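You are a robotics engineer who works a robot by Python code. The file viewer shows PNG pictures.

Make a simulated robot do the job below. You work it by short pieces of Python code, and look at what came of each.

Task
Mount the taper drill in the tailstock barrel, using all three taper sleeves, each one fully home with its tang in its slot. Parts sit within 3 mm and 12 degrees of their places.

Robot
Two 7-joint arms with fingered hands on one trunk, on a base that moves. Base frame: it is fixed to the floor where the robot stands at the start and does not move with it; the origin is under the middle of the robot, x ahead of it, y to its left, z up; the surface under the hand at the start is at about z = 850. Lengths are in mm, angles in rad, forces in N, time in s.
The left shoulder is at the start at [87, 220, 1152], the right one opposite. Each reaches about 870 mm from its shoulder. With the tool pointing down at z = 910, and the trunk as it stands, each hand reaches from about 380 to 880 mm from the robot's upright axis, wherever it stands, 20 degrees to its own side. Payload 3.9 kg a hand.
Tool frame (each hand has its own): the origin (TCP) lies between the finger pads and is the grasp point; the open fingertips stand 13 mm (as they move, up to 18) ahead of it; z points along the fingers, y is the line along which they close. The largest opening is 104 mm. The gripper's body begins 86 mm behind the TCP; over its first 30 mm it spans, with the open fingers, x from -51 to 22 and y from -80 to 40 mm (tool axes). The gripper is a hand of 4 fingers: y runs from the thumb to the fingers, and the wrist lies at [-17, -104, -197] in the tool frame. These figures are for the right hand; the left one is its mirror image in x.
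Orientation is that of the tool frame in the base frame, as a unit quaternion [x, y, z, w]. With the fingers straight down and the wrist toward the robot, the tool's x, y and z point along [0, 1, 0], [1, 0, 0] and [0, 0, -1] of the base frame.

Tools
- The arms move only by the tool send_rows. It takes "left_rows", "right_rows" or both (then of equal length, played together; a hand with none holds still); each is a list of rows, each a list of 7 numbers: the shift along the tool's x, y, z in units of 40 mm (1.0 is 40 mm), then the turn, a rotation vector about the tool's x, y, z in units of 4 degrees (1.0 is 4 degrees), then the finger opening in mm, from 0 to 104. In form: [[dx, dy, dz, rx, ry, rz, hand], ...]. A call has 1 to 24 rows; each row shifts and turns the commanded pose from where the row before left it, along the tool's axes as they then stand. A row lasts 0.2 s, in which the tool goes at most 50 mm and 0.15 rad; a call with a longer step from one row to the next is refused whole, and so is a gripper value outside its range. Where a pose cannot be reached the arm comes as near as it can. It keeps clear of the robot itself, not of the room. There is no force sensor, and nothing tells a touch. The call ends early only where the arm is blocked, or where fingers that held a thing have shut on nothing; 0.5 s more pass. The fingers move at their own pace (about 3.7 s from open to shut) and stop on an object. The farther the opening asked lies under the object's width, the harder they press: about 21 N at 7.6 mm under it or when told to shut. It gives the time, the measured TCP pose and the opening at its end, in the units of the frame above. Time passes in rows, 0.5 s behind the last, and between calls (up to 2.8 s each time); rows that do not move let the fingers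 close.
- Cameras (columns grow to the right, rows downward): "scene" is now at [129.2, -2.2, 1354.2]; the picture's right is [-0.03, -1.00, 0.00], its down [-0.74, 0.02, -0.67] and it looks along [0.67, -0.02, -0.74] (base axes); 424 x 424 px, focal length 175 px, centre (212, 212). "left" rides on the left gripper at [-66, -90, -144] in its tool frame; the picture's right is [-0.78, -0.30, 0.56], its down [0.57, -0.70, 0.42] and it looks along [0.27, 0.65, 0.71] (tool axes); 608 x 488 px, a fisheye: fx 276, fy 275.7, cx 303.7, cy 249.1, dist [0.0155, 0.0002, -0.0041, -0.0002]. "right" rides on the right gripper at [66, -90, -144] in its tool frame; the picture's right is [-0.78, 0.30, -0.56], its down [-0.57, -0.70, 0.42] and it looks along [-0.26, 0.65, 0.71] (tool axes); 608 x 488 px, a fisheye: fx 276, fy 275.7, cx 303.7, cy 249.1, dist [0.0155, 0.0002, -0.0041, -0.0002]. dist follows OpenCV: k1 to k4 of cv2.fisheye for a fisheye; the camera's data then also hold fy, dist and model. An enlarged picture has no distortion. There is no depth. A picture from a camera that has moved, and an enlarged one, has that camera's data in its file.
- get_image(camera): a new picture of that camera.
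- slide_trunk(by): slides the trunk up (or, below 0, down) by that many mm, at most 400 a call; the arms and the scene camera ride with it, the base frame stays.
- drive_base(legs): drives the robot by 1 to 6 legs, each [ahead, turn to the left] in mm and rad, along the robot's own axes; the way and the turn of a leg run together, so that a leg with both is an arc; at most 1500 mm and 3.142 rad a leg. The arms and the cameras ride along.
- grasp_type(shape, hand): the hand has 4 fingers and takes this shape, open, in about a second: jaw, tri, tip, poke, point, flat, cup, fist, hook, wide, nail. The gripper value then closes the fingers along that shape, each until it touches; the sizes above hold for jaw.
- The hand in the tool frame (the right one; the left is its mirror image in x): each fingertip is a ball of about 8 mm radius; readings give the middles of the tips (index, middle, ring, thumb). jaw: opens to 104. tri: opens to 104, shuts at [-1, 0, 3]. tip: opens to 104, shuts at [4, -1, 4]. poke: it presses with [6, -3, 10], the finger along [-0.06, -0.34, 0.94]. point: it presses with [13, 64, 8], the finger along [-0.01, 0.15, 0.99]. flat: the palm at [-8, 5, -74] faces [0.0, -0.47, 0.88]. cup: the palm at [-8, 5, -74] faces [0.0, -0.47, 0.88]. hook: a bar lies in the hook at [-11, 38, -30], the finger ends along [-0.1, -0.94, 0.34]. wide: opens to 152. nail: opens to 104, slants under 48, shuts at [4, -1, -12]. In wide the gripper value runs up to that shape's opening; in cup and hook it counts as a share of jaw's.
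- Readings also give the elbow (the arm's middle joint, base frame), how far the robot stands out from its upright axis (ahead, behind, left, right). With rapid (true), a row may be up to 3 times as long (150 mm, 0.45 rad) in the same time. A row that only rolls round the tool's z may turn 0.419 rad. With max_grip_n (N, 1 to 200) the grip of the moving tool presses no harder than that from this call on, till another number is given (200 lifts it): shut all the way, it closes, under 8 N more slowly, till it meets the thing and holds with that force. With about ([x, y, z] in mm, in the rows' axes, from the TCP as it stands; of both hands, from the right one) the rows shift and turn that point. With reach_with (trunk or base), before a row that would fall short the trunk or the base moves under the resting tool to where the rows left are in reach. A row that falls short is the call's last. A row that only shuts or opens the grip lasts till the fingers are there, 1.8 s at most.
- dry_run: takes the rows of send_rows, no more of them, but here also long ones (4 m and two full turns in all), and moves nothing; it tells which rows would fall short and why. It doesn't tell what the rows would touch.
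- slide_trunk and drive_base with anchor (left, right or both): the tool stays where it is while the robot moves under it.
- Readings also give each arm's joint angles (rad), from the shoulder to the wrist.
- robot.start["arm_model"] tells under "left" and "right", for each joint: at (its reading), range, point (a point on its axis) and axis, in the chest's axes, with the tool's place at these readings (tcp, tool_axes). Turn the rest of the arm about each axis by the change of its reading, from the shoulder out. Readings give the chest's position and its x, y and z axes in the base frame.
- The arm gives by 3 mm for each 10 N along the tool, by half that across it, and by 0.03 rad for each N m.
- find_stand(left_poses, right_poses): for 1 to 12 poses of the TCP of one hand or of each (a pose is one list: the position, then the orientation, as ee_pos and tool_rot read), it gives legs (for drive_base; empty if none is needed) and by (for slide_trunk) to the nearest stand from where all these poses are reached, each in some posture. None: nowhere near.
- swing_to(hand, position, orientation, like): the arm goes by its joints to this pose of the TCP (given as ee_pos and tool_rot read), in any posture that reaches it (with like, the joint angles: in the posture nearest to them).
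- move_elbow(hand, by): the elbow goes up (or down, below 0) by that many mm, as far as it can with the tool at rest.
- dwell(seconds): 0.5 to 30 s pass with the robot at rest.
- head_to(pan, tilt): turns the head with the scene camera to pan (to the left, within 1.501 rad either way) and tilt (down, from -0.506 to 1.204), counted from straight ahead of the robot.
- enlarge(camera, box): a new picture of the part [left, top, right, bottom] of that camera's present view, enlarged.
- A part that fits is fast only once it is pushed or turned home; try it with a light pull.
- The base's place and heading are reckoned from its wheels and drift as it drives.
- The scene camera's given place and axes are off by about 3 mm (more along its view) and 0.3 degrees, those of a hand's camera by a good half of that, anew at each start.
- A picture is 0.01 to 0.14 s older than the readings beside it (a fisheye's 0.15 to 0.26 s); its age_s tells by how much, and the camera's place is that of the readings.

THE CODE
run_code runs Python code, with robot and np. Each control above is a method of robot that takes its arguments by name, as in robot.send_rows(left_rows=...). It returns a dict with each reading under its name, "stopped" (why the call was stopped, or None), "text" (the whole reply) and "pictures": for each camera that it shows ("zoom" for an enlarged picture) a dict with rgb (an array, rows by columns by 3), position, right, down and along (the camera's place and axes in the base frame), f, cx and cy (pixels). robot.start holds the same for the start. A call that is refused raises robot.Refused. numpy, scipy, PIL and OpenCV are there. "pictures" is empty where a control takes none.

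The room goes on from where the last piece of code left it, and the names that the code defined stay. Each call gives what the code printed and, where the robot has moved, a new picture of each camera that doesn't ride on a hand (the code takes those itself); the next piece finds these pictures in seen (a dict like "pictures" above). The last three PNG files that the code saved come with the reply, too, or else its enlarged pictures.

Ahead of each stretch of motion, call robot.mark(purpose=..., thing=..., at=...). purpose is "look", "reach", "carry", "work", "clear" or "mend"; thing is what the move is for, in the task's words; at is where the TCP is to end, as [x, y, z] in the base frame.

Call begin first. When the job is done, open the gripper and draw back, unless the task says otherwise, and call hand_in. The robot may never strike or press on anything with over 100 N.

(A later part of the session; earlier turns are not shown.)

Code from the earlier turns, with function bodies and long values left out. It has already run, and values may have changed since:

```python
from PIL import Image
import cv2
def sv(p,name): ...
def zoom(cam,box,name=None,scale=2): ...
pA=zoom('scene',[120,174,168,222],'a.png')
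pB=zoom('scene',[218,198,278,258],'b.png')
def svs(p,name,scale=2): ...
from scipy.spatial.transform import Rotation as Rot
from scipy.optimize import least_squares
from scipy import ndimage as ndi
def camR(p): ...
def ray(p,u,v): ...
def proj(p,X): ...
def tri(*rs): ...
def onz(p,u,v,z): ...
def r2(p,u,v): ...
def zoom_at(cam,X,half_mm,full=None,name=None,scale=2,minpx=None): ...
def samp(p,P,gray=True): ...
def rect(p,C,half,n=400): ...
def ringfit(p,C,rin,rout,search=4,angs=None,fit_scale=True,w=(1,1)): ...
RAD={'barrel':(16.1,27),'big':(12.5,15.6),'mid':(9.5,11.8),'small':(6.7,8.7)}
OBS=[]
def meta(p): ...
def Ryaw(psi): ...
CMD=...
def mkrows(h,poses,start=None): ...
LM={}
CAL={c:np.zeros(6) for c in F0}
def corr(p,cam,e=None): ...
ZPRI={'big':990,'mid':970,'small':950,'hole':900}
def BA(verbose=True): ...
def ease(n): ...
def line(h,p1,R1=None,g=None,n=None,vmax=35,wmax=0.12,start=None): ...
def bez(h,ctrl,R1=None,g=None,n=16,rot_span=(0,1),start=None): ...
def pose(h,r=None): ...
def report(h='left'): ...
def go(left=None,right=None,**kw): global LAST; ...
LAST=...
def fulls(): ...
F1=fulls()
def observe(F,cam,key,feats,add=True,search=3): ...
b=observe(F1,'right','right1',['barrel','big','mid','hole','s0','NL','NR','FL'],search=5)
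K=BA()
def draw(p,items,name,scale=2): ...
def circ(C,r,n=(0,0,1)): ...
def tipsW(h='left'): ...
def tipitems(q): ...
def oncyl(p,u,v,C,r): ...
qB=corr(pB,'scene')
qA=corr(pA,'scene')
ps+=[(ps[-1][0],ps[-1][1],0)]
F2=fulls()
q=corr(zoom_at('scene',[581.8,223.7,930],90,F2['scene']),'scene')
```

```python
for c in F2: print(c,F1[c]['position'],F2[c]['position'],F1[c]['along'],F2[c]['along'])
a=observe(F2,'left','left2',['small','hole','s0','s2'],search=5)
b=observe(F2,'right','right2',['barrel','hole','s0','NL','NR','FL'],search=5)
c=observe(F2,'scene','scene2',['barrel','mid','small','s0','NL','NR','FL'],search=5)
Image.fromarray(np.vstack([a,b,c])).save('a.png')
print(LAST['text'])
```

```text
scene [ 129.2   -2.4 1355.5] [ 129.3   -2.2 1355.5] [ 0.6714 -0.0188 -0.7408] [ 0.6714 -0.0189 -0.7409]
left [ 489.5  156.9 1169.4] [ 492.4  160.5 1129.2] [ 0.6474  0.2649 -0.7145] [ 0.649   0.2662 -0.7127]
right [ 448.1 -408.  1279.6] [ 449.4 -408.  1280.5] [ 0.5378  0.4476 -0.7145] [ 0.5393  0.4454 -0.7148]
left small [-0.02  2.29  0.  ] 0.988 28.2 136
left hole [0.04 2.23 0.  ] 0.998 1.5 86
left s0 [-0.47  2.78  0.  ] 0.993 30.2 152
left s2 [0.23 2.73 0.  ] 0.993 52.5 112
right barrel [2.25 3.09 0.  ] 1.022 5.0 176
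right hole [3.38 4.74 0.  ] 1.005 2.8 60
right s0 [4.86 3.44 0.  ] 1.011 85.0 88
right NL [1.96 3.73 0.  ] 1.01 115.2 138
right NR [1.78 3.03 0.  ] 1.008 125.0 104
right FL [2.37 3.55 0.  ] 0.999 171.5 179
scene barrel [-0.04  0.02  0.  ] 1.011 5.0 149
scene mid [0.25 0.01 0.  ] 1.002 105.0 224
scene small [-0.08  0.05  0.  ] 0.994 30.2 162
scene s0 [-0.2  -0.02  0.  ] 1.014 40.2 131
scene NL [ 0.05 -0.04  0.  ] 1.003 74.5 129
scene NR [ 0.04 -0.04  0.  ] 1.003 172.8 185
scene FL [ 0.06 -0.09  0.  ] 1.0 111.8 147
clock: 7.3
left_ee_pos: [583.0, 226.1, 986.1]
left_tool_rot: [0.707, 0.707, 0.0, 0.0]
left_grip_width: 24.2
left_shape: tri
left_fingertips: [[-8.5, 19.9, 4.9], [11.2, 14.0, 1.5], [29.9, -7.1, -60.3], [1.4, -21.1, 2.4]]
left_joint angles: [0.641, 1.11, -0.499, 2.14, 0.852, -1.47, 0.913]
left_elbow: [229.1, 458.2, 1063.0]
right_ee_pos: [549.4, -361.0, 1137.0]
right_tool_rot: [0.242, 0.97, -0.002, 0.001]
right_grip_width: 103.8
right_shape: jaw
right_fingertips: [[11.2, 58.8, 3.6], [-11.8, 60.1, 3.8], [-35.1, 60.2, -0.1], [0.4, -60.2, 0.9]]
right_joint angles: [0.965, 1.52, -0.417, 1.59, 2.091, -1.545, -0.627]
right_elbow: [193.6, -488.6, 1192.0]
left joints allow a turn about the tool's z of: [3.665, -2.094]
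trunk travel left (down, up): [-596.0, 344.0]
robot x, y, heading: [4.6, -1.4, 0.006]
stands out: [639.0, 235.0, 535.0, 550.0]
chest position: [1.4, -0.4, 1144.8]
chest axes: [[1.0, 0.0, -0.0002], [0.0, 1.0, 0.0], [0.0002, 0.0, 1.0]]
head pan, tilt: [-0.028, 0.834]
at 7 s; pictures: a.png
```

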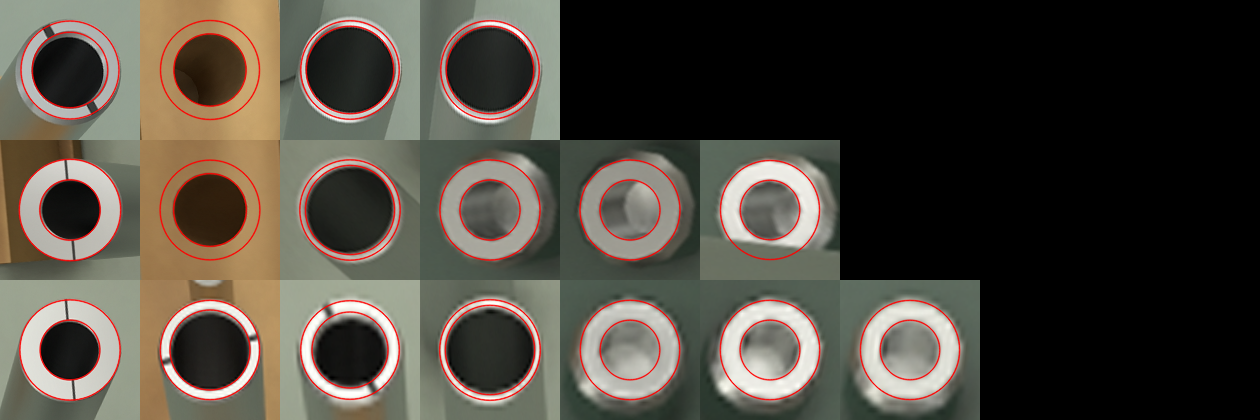

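```python
def rays_c(p,uv):
    o,d=ray(p,*uv); return camR(p)@d
def BA(verbose=True):
    cams=list(CAL); keys=sorted({o[1] for o in OBS}); feats=sorted({o[3] for o in OBS})
    x0=np.concatenate([np.concatenate([CAL[c] for c in cams]),np.zeros(6*len(keys)),np.concatenate([LM[f] for f in feats]),[0]])
    ci=np.array([cams.index(o[0]) for o in OBS]); ki=np.array([keys.index(o[1]) for o in OBS]); fi=np.array([feats.index(o[3]) for o in OBS])
    Rs=np.array([camR(o[2]) for o in OBS]); Ps=np.array([o[2]['position'] for o in OBS]); Dc=np.array([rays_c(o[2],o[4]) for o in OBS])
    W=np.array([2.5 if o[3] in('big','mid','small') else 1. for o in OBS])[:,None]
    def unpack(x): return x[:18].reshape(3,6),x[18:18+6*len(keys)].reshape(-1,6),x[18+6*len(keys):-1].reshape(-1,3)
    def res(x):
        C,K,P=unpack(x); e=C[ci]+K[ki]
        o=Ps+np.einsum('nij,ni->nj',Rs,e[:,:3]); d=np.einsum('nij,ni->nj',Rs,Rot.from_rotvec(e[:,3:]*1e-3).apply(Dc))
        v=P[fi]-o; r=list((np.cross(v,d)/np.linalg.norm(v,axis=1)[:,None]/0.0002/W).ravel())
        for i,c in enumerate(cams): r+=list(C[i]/(np.array([2.5,2.5,4.5,4,4,4]) if c=='scene' else np.array([1.5,1.5,2.7,2.5,2.5,2.5])))
        for i,k in enumerate(keys): r+=list(K[i]/(np.array([.08,.08,.08,.15,.15,.15]) if k.startswith('scene') else np.array([.9,.9,.9,2,2,2])))
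        for f,z in ZPRI.items():
            if f in feats: r.append((P[feats.index(f)][2]-z-x[-1])/0.4)
        r.append(x[-1]/1.)
        return np.array(r)
    s=least_squares(res,x0); C,K,P=unpack(s.x)
    cov=np.linalg.inv(s.jac.T@s.jac); sd=unpack(np.sqrt(np.diag(cov)))
    if verbose:
        print('cost',2*s.cost,'obs rms',np.sqrt((s.fun[:3*len(OBS)]**2).sum()/2/len(OBS)),'dz',s.x[-1])
        for i,c in enumerate(cams): print(c,C[i].round(2),sd[0][i].round(1))
        for i,k in enumerate(keys): print(k,K[i].round(2))
        for i,f in enumerate(feats): print(f,P[i].round(2),sd[2][i].round(2))
    CAL.update(dict(zip(cams,C))); LM.update(dict(zip(feats,P))); return dict(zip(keys,K))
OBS[:]=[o for o in OBS if not((o[1],o[3]) in(('right1','mid'),('left2','small')))]
K=BA()
def cq(p,cam,key): return corr(p,cam,CAL[cam]+K.get(key,0))
PART={'big':dict(L=140,r0=16.0,rs=12.95,tang=17.5,tw=11.9),'mid':dict(L=112,r0=12.2,rs=9.9,tang=14,tw=7.9),'small':dict(L=92,r0=9.2,rs=7.3,tang=11,tw=6.3)}
def axis_of(x): 
    a=np.array([x[3],x[4],-1000.]); return a/np.linalg.norm(a)
def rad_of(part,s):
    P=PART[part]
    if 'prof' in P: return np.interp(s,*P['prof'])
    return np.minimum(P['r0'],P['rs']+(P['L']-P['tang']-s)*0.0255)
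def sil(q,part,x,s):
    a=axis_of(x); C=x[:3]+np.outer(s,a); r=rad_of(part,s)[:,None]
    v=q['position']-C; v-=np.outer(v@a,a); dd=np.linalg.norm(v,axis=1)[:,None]; v/=dd; w=np.cross(a,v); k=r/dd
    return [(C+r*(k*v+sg*np.sqrt(1-k*k)*w),k*v+sg*np.sqrt(1-k*k)*w) for sg in(1,-1)]
def part_items(q,part,x,ang,col=(0,255,0)):
    P=PART[part]; a=axis_of(x); s=np.linspace(P.get('s0',0),P['L']-P['tang'],40)
    it=[(p,col) for p,n in sil(q,part,x,s)]+[(circ(x[:3]+a*s[0],rad_of(part,s[:1])[0],a),col),(circ(x[:3]+a*s[-1],P['rs'],a),col)]
    u=np.array([np.cos(np.radians(ang)),np.sin(np.radians(ang)),0]); u-=a*(u@a); w=np.cross(a,u); hw=P['tw']/2; hl=np.sqrt((P['rs']-.6)**2-hw**2)
    B=x[:3]+a*P['L']; cs=[B+u*hl*i+w*hw*j for i,j in((1,1),(1,-1),(-1,-1),(-1,1),(1,1))]
    it.append((cs,(255,255,0))); it+=[([c,c-a*P['tang']],(255,255,0)) for c in cs[:4]]
    return it
def edge_pts(q,P,N,rng,sign=0):
    t=np.arange(-rng,rng+1e-6,0.05); g=ndi.gaussian_filter(q['rgb'].astype(float),(0.8,0.8,0))
    uv=proj(q,P[:,None]+N[:,None]*t[None,:,None])-0.5; H,W_=g.shape[:2]
    ok=(uv.min((1,2))>2)&(uv[...,0].max(1)<W_-3)&(uv[...,1].max(1)<H-3)
    pr=np.stack([ndi.map_coordinates(g[...,c],[uv[...,1],uv[...,0]],order=1,mode='nearest') for c in range(3)],-1)
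    gr=ndi.gaussian_filter1d(np.log(pr+15),3,axis=1,order=1)
    m=np.linalg.norm(gr,axis=2) if sign==0 else sign*gr.mean(2)
    j=m.argmax(1); ok&=(j>2)&(j<len(t)-3)&(m.max(1)>0.004)
    return (P+N*t[j][:,None]),ok
def fitpart(part,x0,views,rims=(),rngs=(3,1.5,0.8),zfix=None):
    x=np.array(x0,float)
    for rng in rngs:
        E=[];ER=[]
        for q,s in views:
            for P,N in sil(q,part,x,s):
                Q,ok=edge_pts(q,P,N,rng); d=Q[ok]-q['position']; E.append((q['position'],d/np.linalg.norm(d,axis=1)[:,None],rad_of(part,s[ok])))
        for q,c in rims:
            d=c-q['position']; ER.append((q['position'],d/np.linalg.norm(d)))
        def res(y,split=False):
            a=axis_of(y); r=[]
            for o,d,rr in E:
                n=np.cross(d,a); n/=np.linalg.norm(n,axis=1)[:,None]; r.append((np.abs(n@(y[:3]-o))-rr-y[5])/0.15)
            if split: return r
            for o,d in ER: r.append(np.tile(np.cross(y[:3]-o,d)/0.15,6))
            r.append([(y[2]-(x0[2] if zfix is None else zfix))/(3 if zfix is None else 0.01),y[5]/0.3])
            return np.concatenate(r)
        s_=least_squares(res,np.r_[x[:5],0],loss='cauchy',x_scale=[1,1,1,10,10,1]); x=s_.x[:5]
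    print(part,'top',x[:3].round(2),'tilt mrad',x[3:5].round(1),'bottom',(x[:3]+axis_of(x)*PART[part]['L']).round(2),'dr',round(s_.x[5],2),[(int((abs(r)<2).sum()),len(r)) for r in res(s_.x,True)])
    return x
qL=cq(zoom_at('left',[581.8,221,975],50,F2['left']),'left','left2')
qR=cq(zoom_at('right',[581.8,221,925],80,F2['right']),'right','right2')
qS=cq(zoom_at('scene',[581.8,221,925],80,F2['scene']),'scene','scene2')
c,sc,an,_=ringfit(qL,[581.5,219.5,990.5],*RAD['big']); print(c,sc,an)
x=fitpart('big',[*c,0,15],[(qL,np.linspace(35,118,30)),(qR,np.linspace(15,118,30)),(qS,np.linspace(30,118,30))],[(qL,c)])
def show3(qs,items,name='a.png',size=600):
    Image.fromarray(np.hstack([draw(q,items(q),None,size/q['rgb'].shape[0])[:size-1] for q in qs])).save(name)
show3([qL,qR,qS],lambda q:part_items(q,'big',x,an))
```

```text
cost 34.032053369115246 obs rms 0.2579345135661493 dz 0.4567861259370228
scene [-0.79  1.65 -5.41  1.52 -0.79  0.98] [1.1 1.  1.7 1.4 1.5 1.5]
left [ 0.41 -0.67 -0.98 -0.61  1.17 -3.15] [1.1 1.  1.2 1.7 1.7 1.7]
right [-2.06 -1.07  2.95  0.81  1.16  0.95] [0.9 0.9 1.4 1.5 1.5 1.5]
left0 [-0.08  0.18 -0.46 -0.34 -0.01 -1.06]
left1 [-0.13  0.3   0.91 -0.29 -1.34 -1.05]
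left2 [ 0.35 -0.72 -0.56  0.24  2.1   0.09]
right0 [-0.49 -0.45  0.82 -0.98 -0.55 -0.92]
right1 [ 0.61  0.07 -0.16  2.19  2.02  4.02]
right2 [-0.86  0.   -0.33 -0.69 -0.73 -2.5 ]
scene0 [ 0.01 -0.01  0.    0.02  0.02 -0.  ]
scene1 [ 0.    0.    0.    0.    0.01 -0.  ]
scene2 [-0.01  0.01 -0.01 -0.01 -0.02  0.01]
FL [488.34 -79.3  867.91] [1.1  0.95 0.94]
NL [408.62 -86.39 867.86] [1.17 0.96 0.95]
NR [ 415.67 -166.07  867.89] [1.15 0.98 0.97]
barrel [ 451.81 -122.64  988.03] [1.05 0.88 0.85]
big [581.44 224.49 990.47] [1.18 1.21 0.89]
hole [567.33  48.14 900.38] [1.1  0.99 0.9 ]
mid [447.71  37.49 970.46] [1.11 0.96 0.86]
s0 [872.26  65.26 888.42] [1.38 1.14 1.06]
s2 [1012.19   77.69  888.15] [1.76 1.26 1.23]
s5 [1221.33  102.3   887.82] [2.55 1.51 1.53]
small [626.96  53.39 950.59] [1.1  0.98 0.88]
[582.97424712 220.79347627 990.5       ] 1.0126178424259313 86.25
big top [582.42 220.36 991.38] tilt mrad [-8.6 28.4] bottom [581.22 224.34 851.44] dr 0.25 [(28, 30), (30, 30), (29, 30), (30, 30), (1, 30), (29, 30)]
at 7 s; pictures: a.png
```

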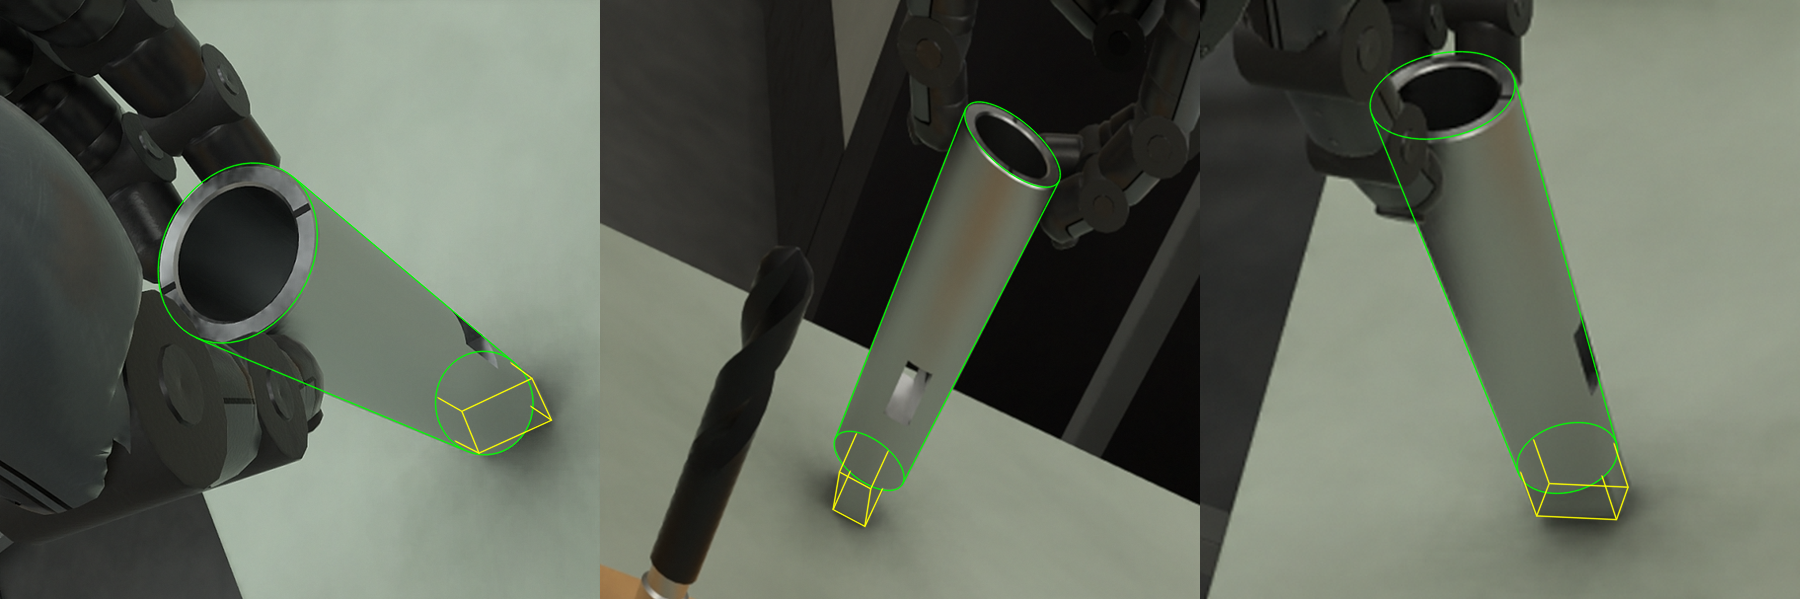

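```python
def set_held(part,x,ang):
    global HELD
    p,R=CMD['left']; a=axis_of(x); u=np.array([np.cos(np.radians(ang)),np.sin(np.radians(ang)),0]); u-=a*(u@a); u/=np.linalg.norm(u)
    HELD=dict(part=part,top=R.T@(x[:3]-p),a=R.T@a,u=R.T@u); print('held',{k:(np.round(v,3) if k!='part' else v) for k,v in HELD.items()})
def held_world(pR=None):
    p,R=pR or CMD['left']; a=R@HELD['a']; u=R@HELD['u']
    return np.r_[p+R@HELD['top'],-a[:2]/a[2]*1000],np.degrees(np.arctan2(u[1],u[0]))
def pose_for(bottom,ang,a=(0,0,-1.)):
    a=np.array(a,float); u=np.array([np.cos(np.radians(ang)),np.sin(np.radians(ang)),0]); u-=a*(u@a); u/=np.linalg.norm(u)
    R=np.array([u,np.cross(a,u),a]).T@np.array([HELD['u'],np.cross(HELD['a'],HELD['u']),HELD['a']])
    top=np.array(bottom,float)-a*PART[HELD['part']]['L']
    return top-R@HELD['top'],R
set_held('big',x,an)
pT,RT=pose_for(LM['barrel']+[0,0,10],5); print(pT,RT)
boxL=None
def handview(name=None):
    return zoom('left',[250,235,420,405],name,1.5)
h0=handview()
robot.mark(purpose='carry',thing='large taper sleeve',at=[float(v) for v in pT])
go(line('left',CMD['left'][0]+[0,0,10],n=3))
h1=handview()
Image.fromarray(np.hstack([h0['rgb'],h1['rgb']])).save('a.png')
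```

```text
held {'part': 'big', 'top': array([-4.337, -0.576, -5.882]), 'a': array([ 0.028, -0.009,  1.   ]), 'u': array([ 0.997,  0.066, -0.028])}
[ 456.0261912  -122.62372774 1132.03101541] [[ 0.9879587   0.15238154 -0.02678559]
 [ 0.15208458 -0.98828451 -0.01280672]
 [-0.02842329  0.00857883 -0.99955916]]
left t 8.5 pos [584.1 226.6 993.9] err [ 1.1  1.9 -1.6] rot err deg [-0.08  0.08 -0.  ] grip 19.6 tips [[-8.7, 22.2, 3.9], [11.3, 10.9, 2.8], [30.6, -4.8, -64.9], [-0.3, -19.5, 2.1]] stopped None
at 9 s; pictures: scene, a.png
```

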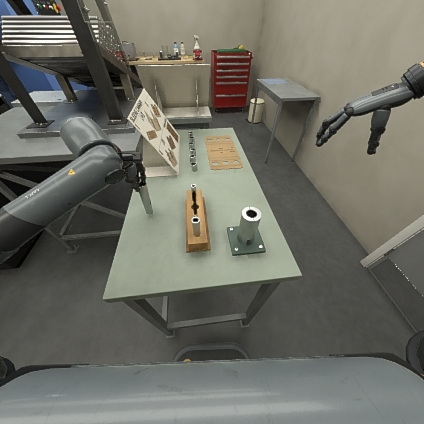

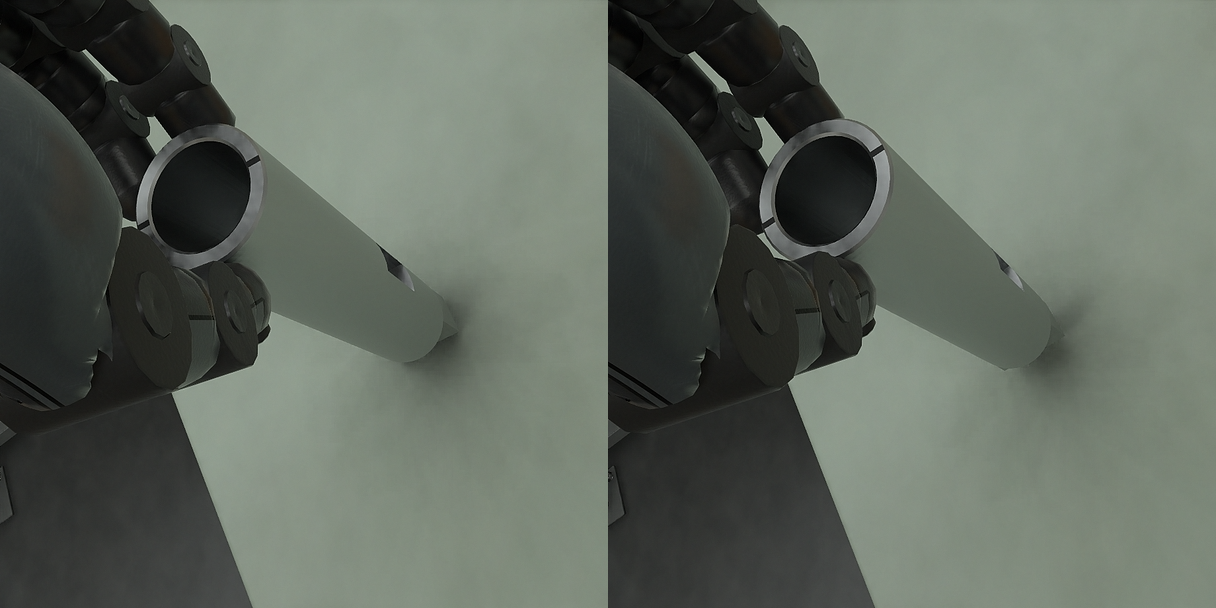

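```python
def resect(F,cam,feats,search=5,verbose=False):
    O=[]
    for k in feats:
        try: p=zoom_at(cam,LM[k],max(RAD[k][1]*2.2,25),F[cam])
        except Exception as e: continue
        q=corr(p,cam); c,sc,an,qual=ringfit(q,LM[k],*RAD[k],search=search,w=(1,0) if k=='hole' else (1,1))
        if verbose: print(cam,k,(c-LM[k]).round(2),round(sc,3),round(qual))
        if qual>35 and abs(sc-1)<0.04: O.append((k,meta(p),proj(q,c)))
    sg=np.array([.1,.1,.1,.3,.3,.3]) if cam=='scene' else np.array([.9,.9,.9,2,2,2])
    def res(e):
        r=[]
        for k,p,uv in O:
            o,d=ray(corr(p,cam,CAL[cam]+e),*uv); v=LM[k]-o; r+=list(np.cross(v,d)/np.linalg.norm(v)/(0.0005 if k in('mid','small') else 0.0002))
        return np.r_[r,e/sg]
    s=least_squares(res,np.zeros(6),loss='soft_l1',f_scale=2)
    print('resect',cam,s.x.round(2),{o[0]:round(float(np.linalg.norm(s.fun[3*i:3*i+3])),1) for i,o in enumerate(O)})
    return CAL[cam]+s.x
F=fulls()
E={'left':resect(F,'left',['hole','s0','s2']),'right':resect(F,'right',['barrel','hole','s0','NL','NR','FL']),'scene':resect(F,'scene',['barrel','s0','NL','NR'],2)}
qL=corr(zoom_at('left',[581.8,221,980],50,F['left']),'left',E['left'])
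qR=corr(zoom_at('right',[581.8,221,935],80,F['right']),'right',E['right'])
qS=corr(zoom_at('scene',[581.8,221,935],80,F['scene']),'scene',E['scene'])
c,sc,an,_=ringfit(qL,[583,217.5,999.5],*RAD['big']); print(c,sc,an)
x=fitpart('big',[*c,-30,50],[(qL,np.linspace(35,118,30)),(qR,np.linspace(15,118,30)),(qS,np.linspace(30,118,30))],[(qL,c)],rngs=(5,3,1.5,.8))
show3([qL,qR,qS],lambda q:part_items(q,'big',x,an))
print(LAST['text'])
```

```text
resect left [-0.72 -0.17  0.07 -0.29 -0.71 -0.6 ] {'hole': 0.1, 's0': 0.6, 's2': 0.5}
resect right [-0.75  0.26 -0.12 -0.79 -0.84 -2.19] {'barrel': 0.1, 'hole': 0.5, 's0': 0.4, 'NL': 0.2, 'NR': 0.4, 'FL': 0.3}
resect scene [-0.01  0.01 -0.01 -0.03 -0.05  0.01] {'barrel': 0.2, 's0': 0.4, 'NL': 0.2, 'NR': 0.5}
[582.56896716 216.59964729 999.5       ] 1.022364375943582 156.5
big top [583.42 217.24 998.13] tilt mrad [-19.6  71.1] bottom [580.69 227.17 858.51] dr 0.34 [(28, 30), (14, 30), (28, 30), (30, 30), (1, 30), (29, 29)]
clock: 8.5
left_ee_pos: [584.1, 226.6, 993.9]
left_tool_rot: [0.707, 0.707, -0.001, 0.0]
left_grip_width: 19.6
left_shape: tri
left_fingertips: [[-8.7, 22.2, 3.9], [11.3, 10.9, 2.8], [30.6, -4.8, -64.9], [-0.3, -19.5, 2.1]]
left_joint angles: [0.656, 1.114, -0.489, 2.14, 0.871, -1.487, 0.909]
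left_elbow: [231.3, 457.1, 1066.5]
right_ee_pos: [549.8, -360.9, 1137.0]
right_tool_rot: [0.242, 0.97, -0.002, 0.0]
right_grip_width: 103.8
right_shape: jaw
right_fingertips: [[11.2, 58.8, 3.6], [-11.8, 60.1, 3.8], [-35.1, 60.2, -0.1], [0.4, -60.2, 0.9]]
right_joint angles: [0.965, 1.52, -0.417, 1.59, 2.091, -1.545, -0.627]
right_elbow: [193.6, -488.6, 1192.0]
left joints allow a turn about the tool's z of: [3.665, -2.094]
trunk travel left (down, up): [-596.0, 344.0]
robot x, y, heading: [4.6, -1.4, 0.006]
stands out: [637.0, 235.0, 535.0, 550.0]
chest position: [1.8, -0.3, 1144.8]
chest axes: [[1.0, 0.0, -0.0006], [0.0, 1.0, -0.0002], [0.0006, 0.0002, 1.0]]
head pan, tilt: [-0.028, 0.834]
at 9 s; pictures: a.png
```

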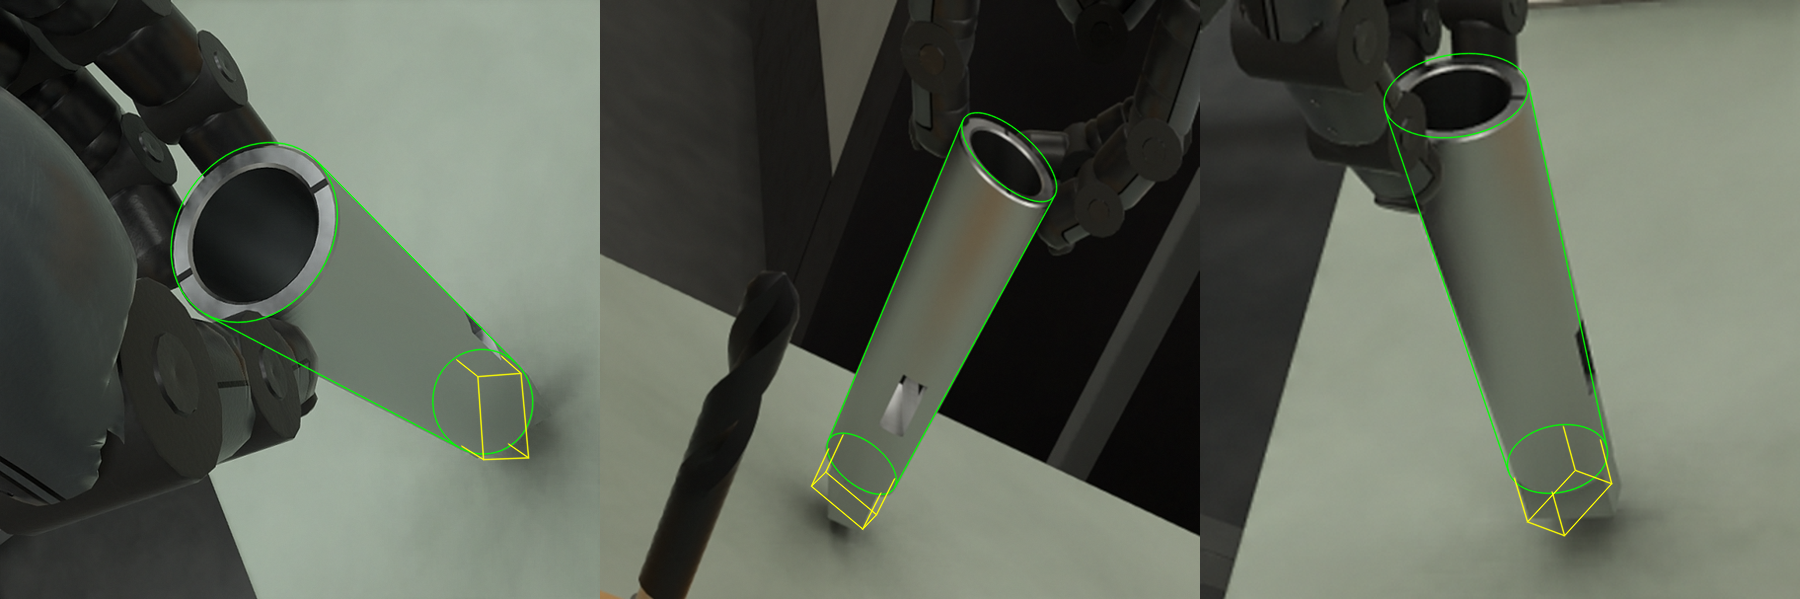

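```python
h2=handview(); print('diff',np.abs(ndi.gaussian_filter(h2['rgb'].astype(float)-h1['rgb'],(2,2,0))).max())
x=fitpart('big',[583,217.2,997.5,-20,55],[(qL,np.linspace(35,118,30)),(qR,np.linspace(15,118,30)),(qS,np.linspace(30,118,30))],[(qL,c)],rngs=(1.5,1,.8))
a=np.hstack([draw(q,part_items(q,'big',x,93),None,600/q['rgb'].shape[0])[:599] for q in(qL,qR,qS)])
b=np.hstack([draw(q,[],None,600/q['rgb'].shape[0])[:599] for q in(qL,qR,qS)])
Image.fromarray(np.vstack([a,b])).save('a.png')
def bright(im,g=0.55): return (255*(im/255.)**g).astype(np.uint8)
z1=zoom_at('right',[583,220,995],40,F['right']); z2=zoom('left',[265,250,345,350])
Image.fromarray(bright(np.hstack([z1['rgb'],z2['rgb']]))).save('b.png')
print(corr(F['left'],'left',E['left'])['position']-cq(F2['left'],'left','left2')['position'])
```

```text
diff 12.791437089728916
big top [583.44 217.25 998.11] tilt mrad [-19.9  70.7] bottom [580.65 227.12 858.48] dr 0.35 [(28, 30), (10, 30), (26, 30), (30, 30), (1, 30), (29, 29)]
[5.48646670e-01 7.84697858e-03 8.61414023e+00]
at 9 s; pictures: a.png, b.png
```

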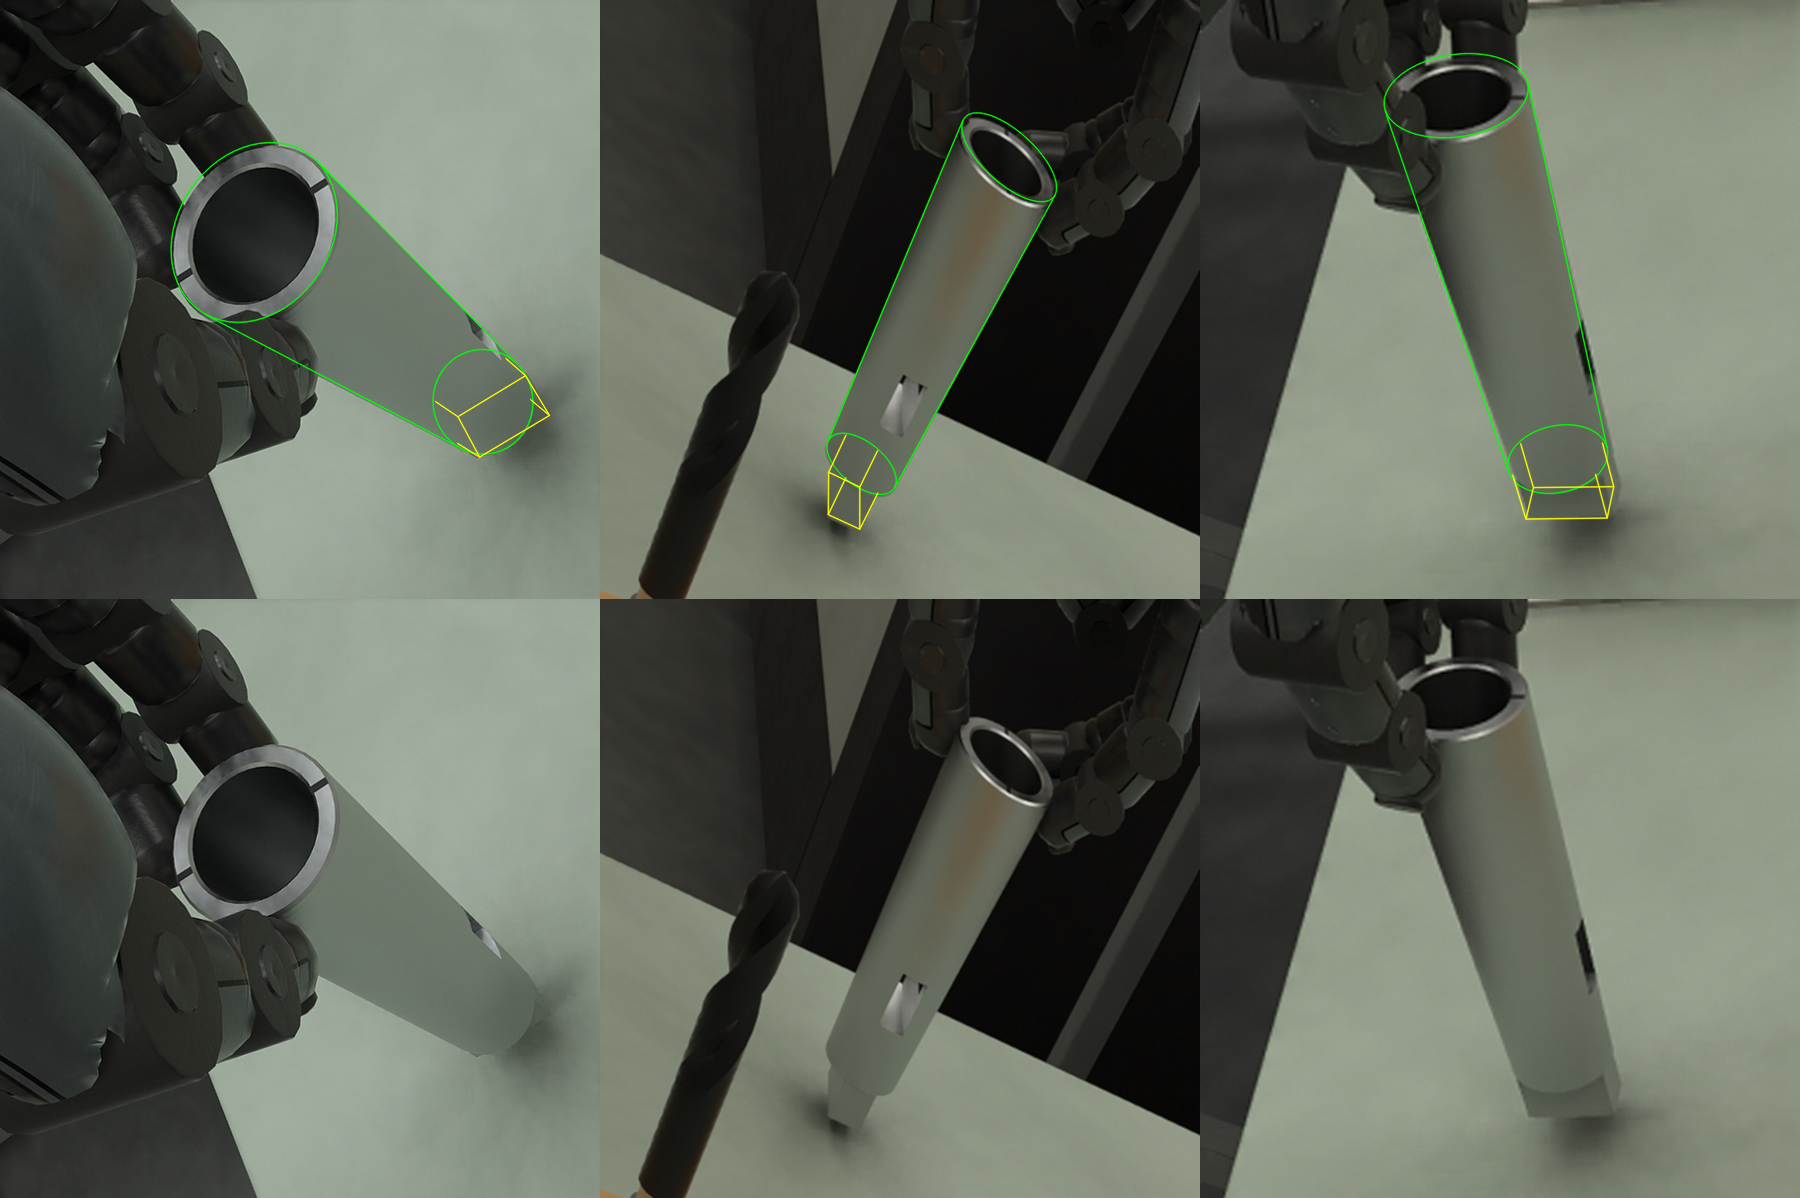

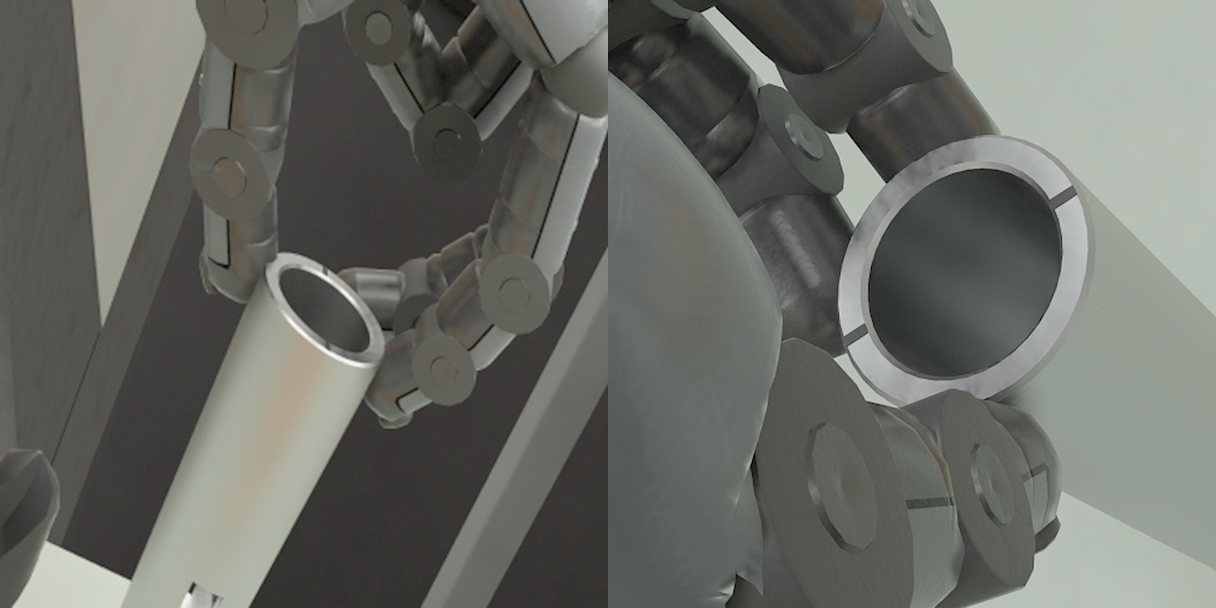

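```python
x=np.array([583.2,216.8,997.3,-18,62]); set_held('big',x,93)
p1,R1=pose_for([583.2,216.8,850.5-1.8],93)
robot.mark(purpose='mend',thing='large taper sleeve',at=[float(v) for v in p1])
ps=line('left',p1,R1,n=4)
ps+=[(p1,R1,46)]
go(ps)
def measure(part,x0,lms=('hole','s0','s2'),half=80,srng=None,name='a.png',ang=None):
    global F,E,qL,qR,qS
    F=fulls()
    E={'left':resect(F,'left',lms),'right':resect(F,'right',['barrel','hole','s0','NL','NR','FL']),'scene':resect(F,'scene',['s0','NL','NR','FL'],2)}
    mid=np.array(x0[:3])+axis_of(x0)*PART[part]['L']*0.47
    qL=corr(handview(),'left',E['left'])
    qR=corr(zoom_at('right',mid,half,F['right']),'right',E['right'])
    qS=corr(zoom_at('scene',mid,half,F['scene']),'scene',E['scene'])
x0=np.array([583.2,216.8,990.5,0,0]); measure('big',x0)
for q in(qL,qR,qS): print(ringfit(q,x0[:3],*RAD['big']))
c,sc,an,_=ringfit(qL,x0[:3],*RAD['big'])
x=np.r_[c,0,0]
show3([qL,qR,qS],lambda q:part_items(q,'big',x,an))
```

```text
held {'part': 'big', 'top': array([-7.9,  0.2, -1.8]), 'a': array([ 0.062, -0.018,  0.998]), 'u': array([ 0.997, -0.051, -0.063])}
left t 9.4 pos [582.2 224.8 988.1] err [-0.83  0.23  1.69] rot err deg [ 1.52  0.62 -0.03] grip 1.0 tips [[-8.4, 9.0, 4.0], [11.1, 6.5, 3.9], [29.7, -7.3, -53.5], [-0.5, -9.0, 3.0]] stopped stopped in row 3 (left hand): the held thing left the tool; the commanded pose is now the measured one
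clock: 9.4
left_ee_pos: [582.2, 224.8, 988.1]
left_tool_rot: [0.707, 0.707, -0.01, 0.015]
left_grip_width: 1.0
left_shape: tri
left_fingertips: [[-8.4, 9.0, 4.0], [11.1, 6.5, 3.9], [29.7, -7.3, -53.5], [-0.5, -9.0, 3.0]]
left_joint angles: [0.616, 1.115, -0.464, 2.145, 0.871, -1.447, 0.916]
left_elbow: [221.8, 461.3, 1059.3]
right_ee_pos: [549.2, -361.2, 1137.0]
right_tool_rot: [0.242, 0.97, -0.002, 0.001]
right_grip_width: 103.8
right_shape: jaw
right_fingertips: [[11.2, 58.8, 3.6], [-11.8, 60.1, 3.8], [-35.1, 60.2, -0.1], [0.4, -60.2, 0.9]]
right_joint angles: [0.963, 1.52, -0.417, 1.59, 2.091, -1.545, -0.627]
right_elbow: [193.6, -488.6, 1192.0]
left joints allow a turn about the tool's z of: [3.665, -2.094]
trunk travel left (down, up): [-597.0, 343.0]
robot x, y, heading: [4.6, -1.4, 0.006]
stands out: [630.0, 235.0, 537.0, 551.0]
chest position: [1.1, -0.5, 1144.8]
chest axes: [[1.0, 0.0, 0.0], [0.0, 1.0, 0.0001], [0.0, -0.0001, 1.0]]
head pan, tilt: [-0.028, 0.834]
stopped in row 3 (left hand): the held thing left the tool; the commanded pose is now the measured one
resect left [-0.12  0.16  0.31  0.25 -0.87 -0.21] {'hole': 0.1, 's0': 0.7, 's2': 0.6}
resect right [-0.83 -0.12 -0.14 -1.23 -0.64 -2.56] {'barrel': 0.6, 'hole': 0.1, 's0': 0.2, 'NL': 0.1, 'NR': 0.6, 'FL': 0.1}
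resect scene [-0.01  0.01 -0.01 -0.01 -0.06  0.03] {'s0': 0.2, 'NL': 0.2, 'NR': 0.2, 'FL': 0.2}
(array([582.28337675, 218.89668336, 990.5       ]), np.float64(0.9670664277456025), np.float64(163.0), np.float64(7.979366403567256))
(array([581.92578492, 214.23106791, 990.5       ]), np.float64(0.9855564928255758), np.float64(73.25), np.float64(6.304408932045506))
(array([579.55717951, 220.01738259, 990.5       ]), np.float64(1.0352989579051761), np.float64(11.5), np.float64(12.017102174643108))
at 10 s; pictures: scene, a.png
```

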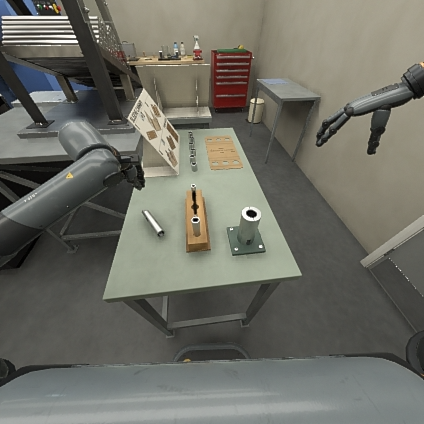

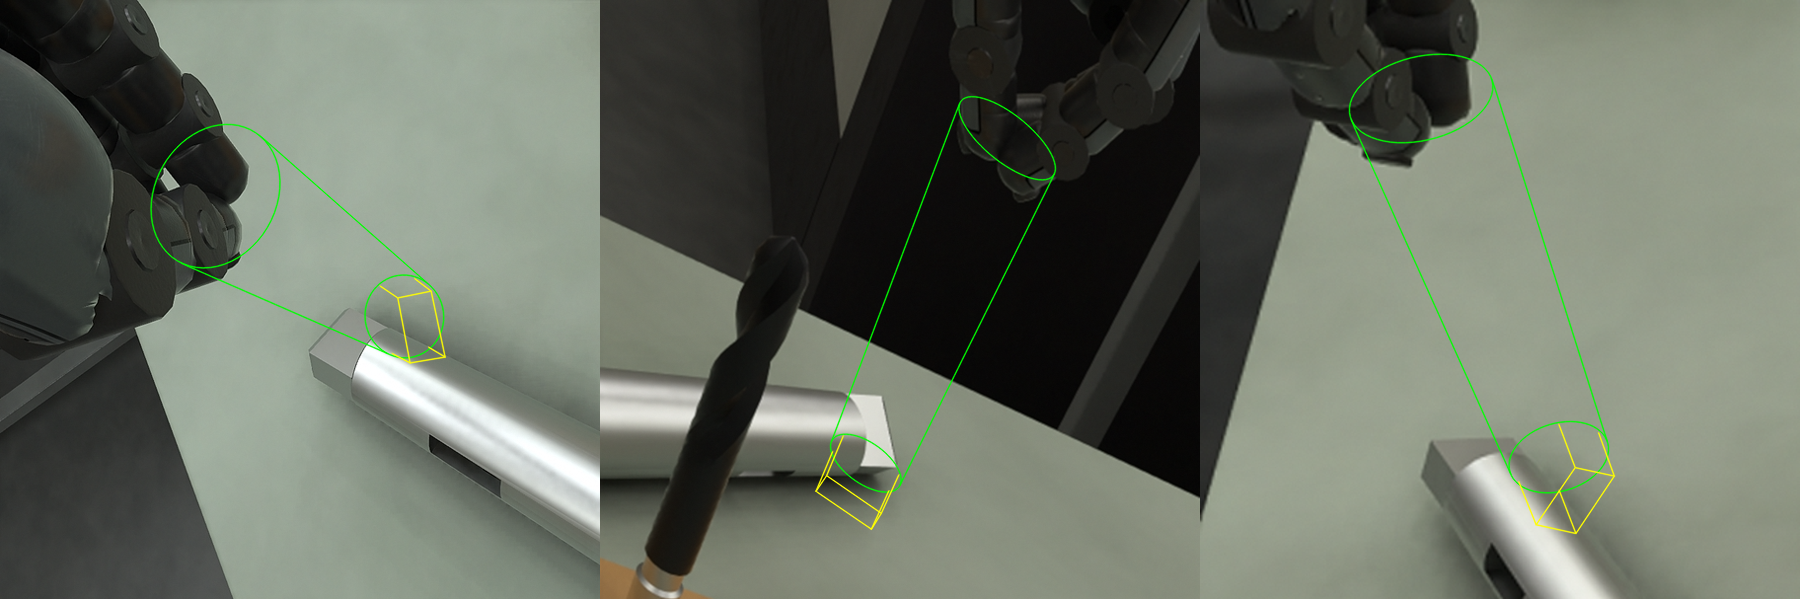

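```python
Fa=F
F=fulls()
a=zoom('scene',[110,180,200,270]); 
Image.fromarray(np.hstack([np.array(Image.fromarray(p['rgb'][180:270,110:200]).resize((424,424),Image.BICUBIC)) for p in(Fa['scene'],seen['scene'],F['scene'])]+[a['rgb']])).save('a.png')
svs(F['left'],'b.png',1.6); svs(F['right'],'c.png',1.6)
```

```text
at 10 s; pictures: a.png, b.png, c.png
```

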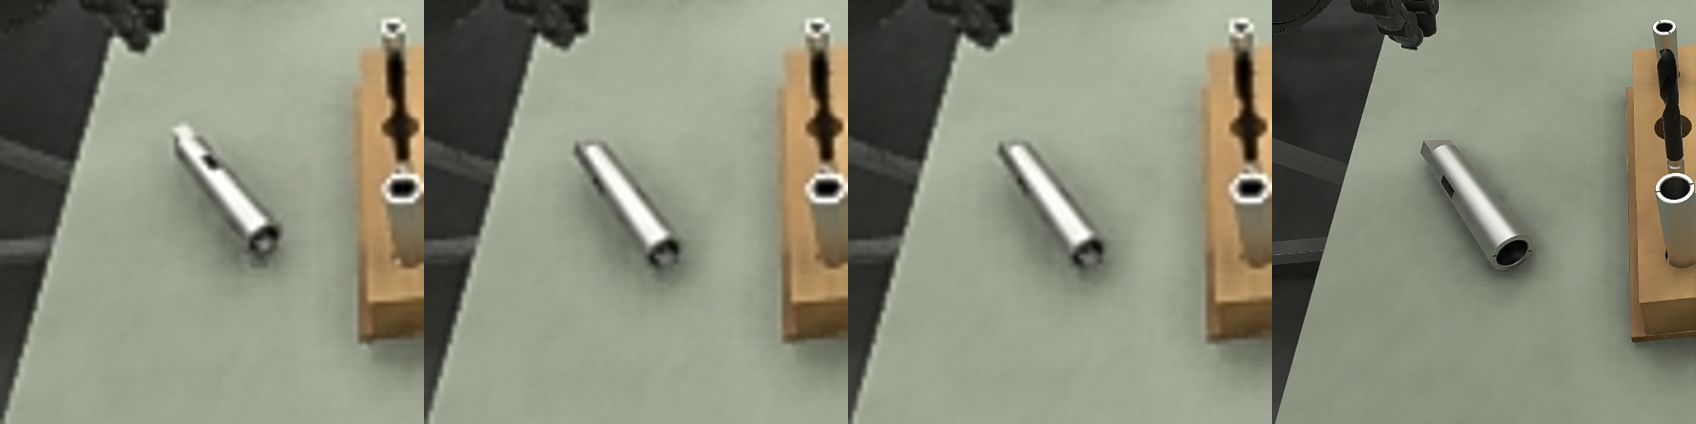

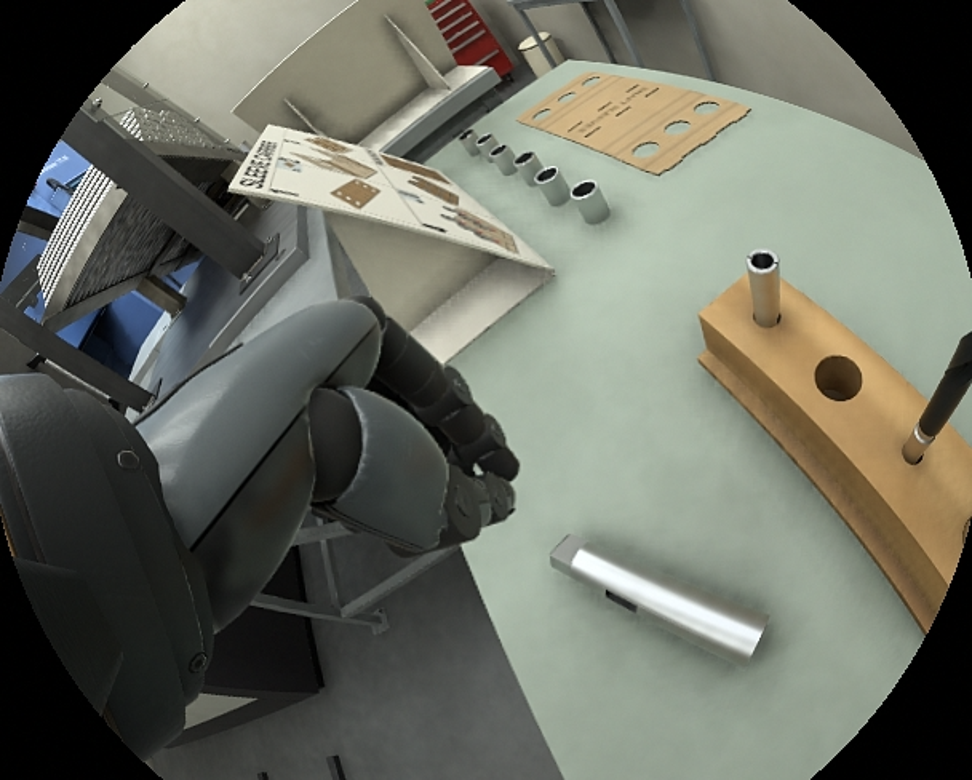

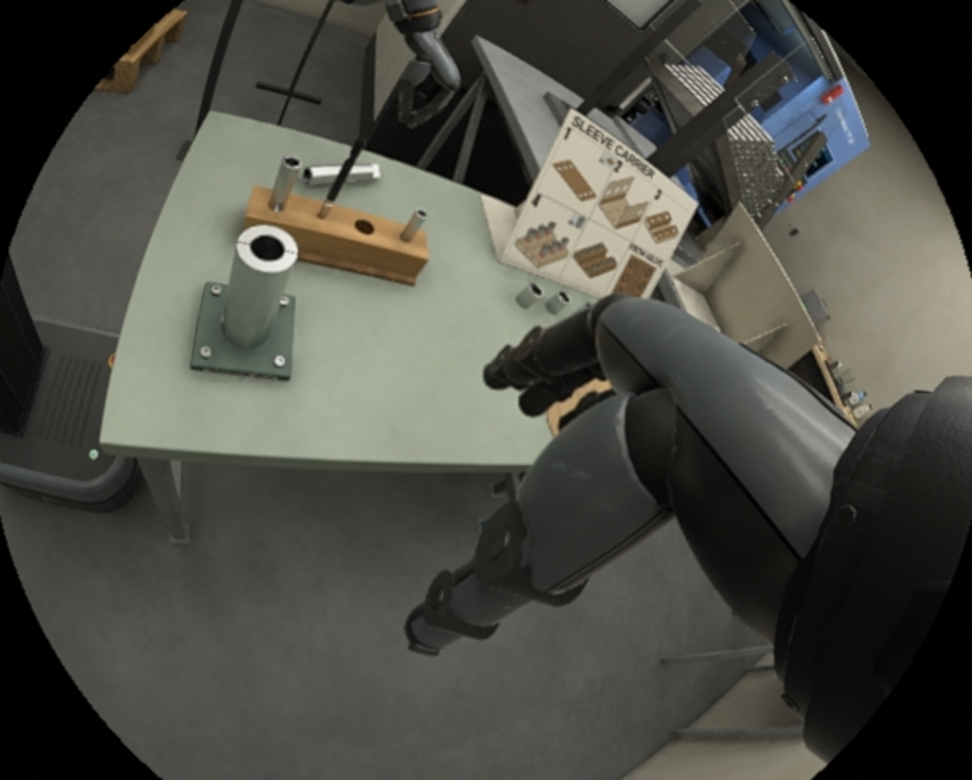

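```python
AX0=np.eye(3)
def axis_of(x):
    a=AX0@np.array([x[3],x[4],-1000.]); return a/np.linalg.norm(a)
def set_ax(a):
    global AX0
    a=np.array(a,float); a/=np.linalg.norm(a); AX0=Rot.align_vectors([a],[[0,0,-1.]])[0].as_matrix()
def part_items(q,part,x,ang,col=(0,255,0)):
    P=PART[part]; a=axis_of(x); s=np.linspace(P.get('s0',0),P['L']-P['tang'],40)
    it=[(p,col) for p,n in sil(q,part,x,s)]+[(circ(x[:3]+a*s[0],rad_of(part,s[:1])[0],a),col),(circ(x[:3]+a*s[-1],P['rs'],a),col)]
    u=AX0@np.array([np.cos(np.radians(ang)),np.sin(np.radians(ang)),0]); u-=a*(u@a); w=np.cross(a,u); hw=P['tw']/2; hl=np.sqrt((P['rs']-.6)**2-hw**2)
    B=x[:3]+a*P['L']; cs=[B+u*hl*i+w*hw*j for i,j in((1,1),(1,-1),(-1,-1),(-1,1),(1,1))]
    it.append((cs,(255,255,0))); it+=[([c,c-a*P['tang']],(255,255,0)) for c in cs[:4]]
    it.append(([x[:3]+u*P['r0']*.7,x[:3]-u*P['r0']*.7],(255,0,255)))
    return it
E={'left':resect(F,'left',['hole','s0','s2','small']),'right':resect(F,'right',['barrel','hole','s0','NL','NR','FL']),'scene':resect(F,'scene',['s0','NL','NR','FL'],2)}
S=corr(F['scene'],'scene',E['scene'])
m=onz(S,110+(1512-1272)*90/424,180+254*90/424,866.5); t=onz(S,110+(1435-1272)*90/424,180+146*90/424,863); print(m,t,np.linalg.norm(m-t))
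set_ax(t-m)
qL=corr(zoom_at('left',(m+t)/2,85,F['left']),'left',E['left'])
qR=corr(zoom_at('right',(m+t)/2,85,F['right']),'right',E['right'])
qS=corr(zoom_at('scene',(m+t)/2,80,F['scene']),'scene',E['scene'])
ss=np.linspace(5,118,30)
x=fitpart('big',[*m,0,0],[(qL,ss),(qR,ss),(qS,ss)],[(qS,m)],rngs=(3,1.5,.8))
show3([qL,qR,qS],lambda q:part_items(q,'big',x,98))
```

```text
resect left [ 0.63  0.39  0.68  0.73 -2.04 -0.59] {'hole': 0.2, 's0': 1.0, 's2': 1.0, 'small': 0.3}
resect right [-0.83 -0.12 -0.14 -1.23 -0.65 -2.56] {'barrel': 0.6, 'hole': 0.1, 's0': 0.2, 'NL': 0.1, 'NR': 0.6, 'FL': 0.1}
resect scene [-0.01  0.01 -0.01 -0.01 -0.07  0.03] {'s0': 0.2, 'NL': 0.2, 'NR': 0.2, 'FL': 0.2}
[475.41287125 164.01014991 866.5       ] [587.64771857 246.32223653 863.        ] 139.22711861212244
big top [476.04 163.25 865.67] tilt mrad [0.4 4.3] bottom [588.64 246.39 862.54] dr 0.3 [(30, 30), (24, 30), (24, 26), (25, 26), (14, 15), (24, 30)]
at 10 s; pictures: a.png
```

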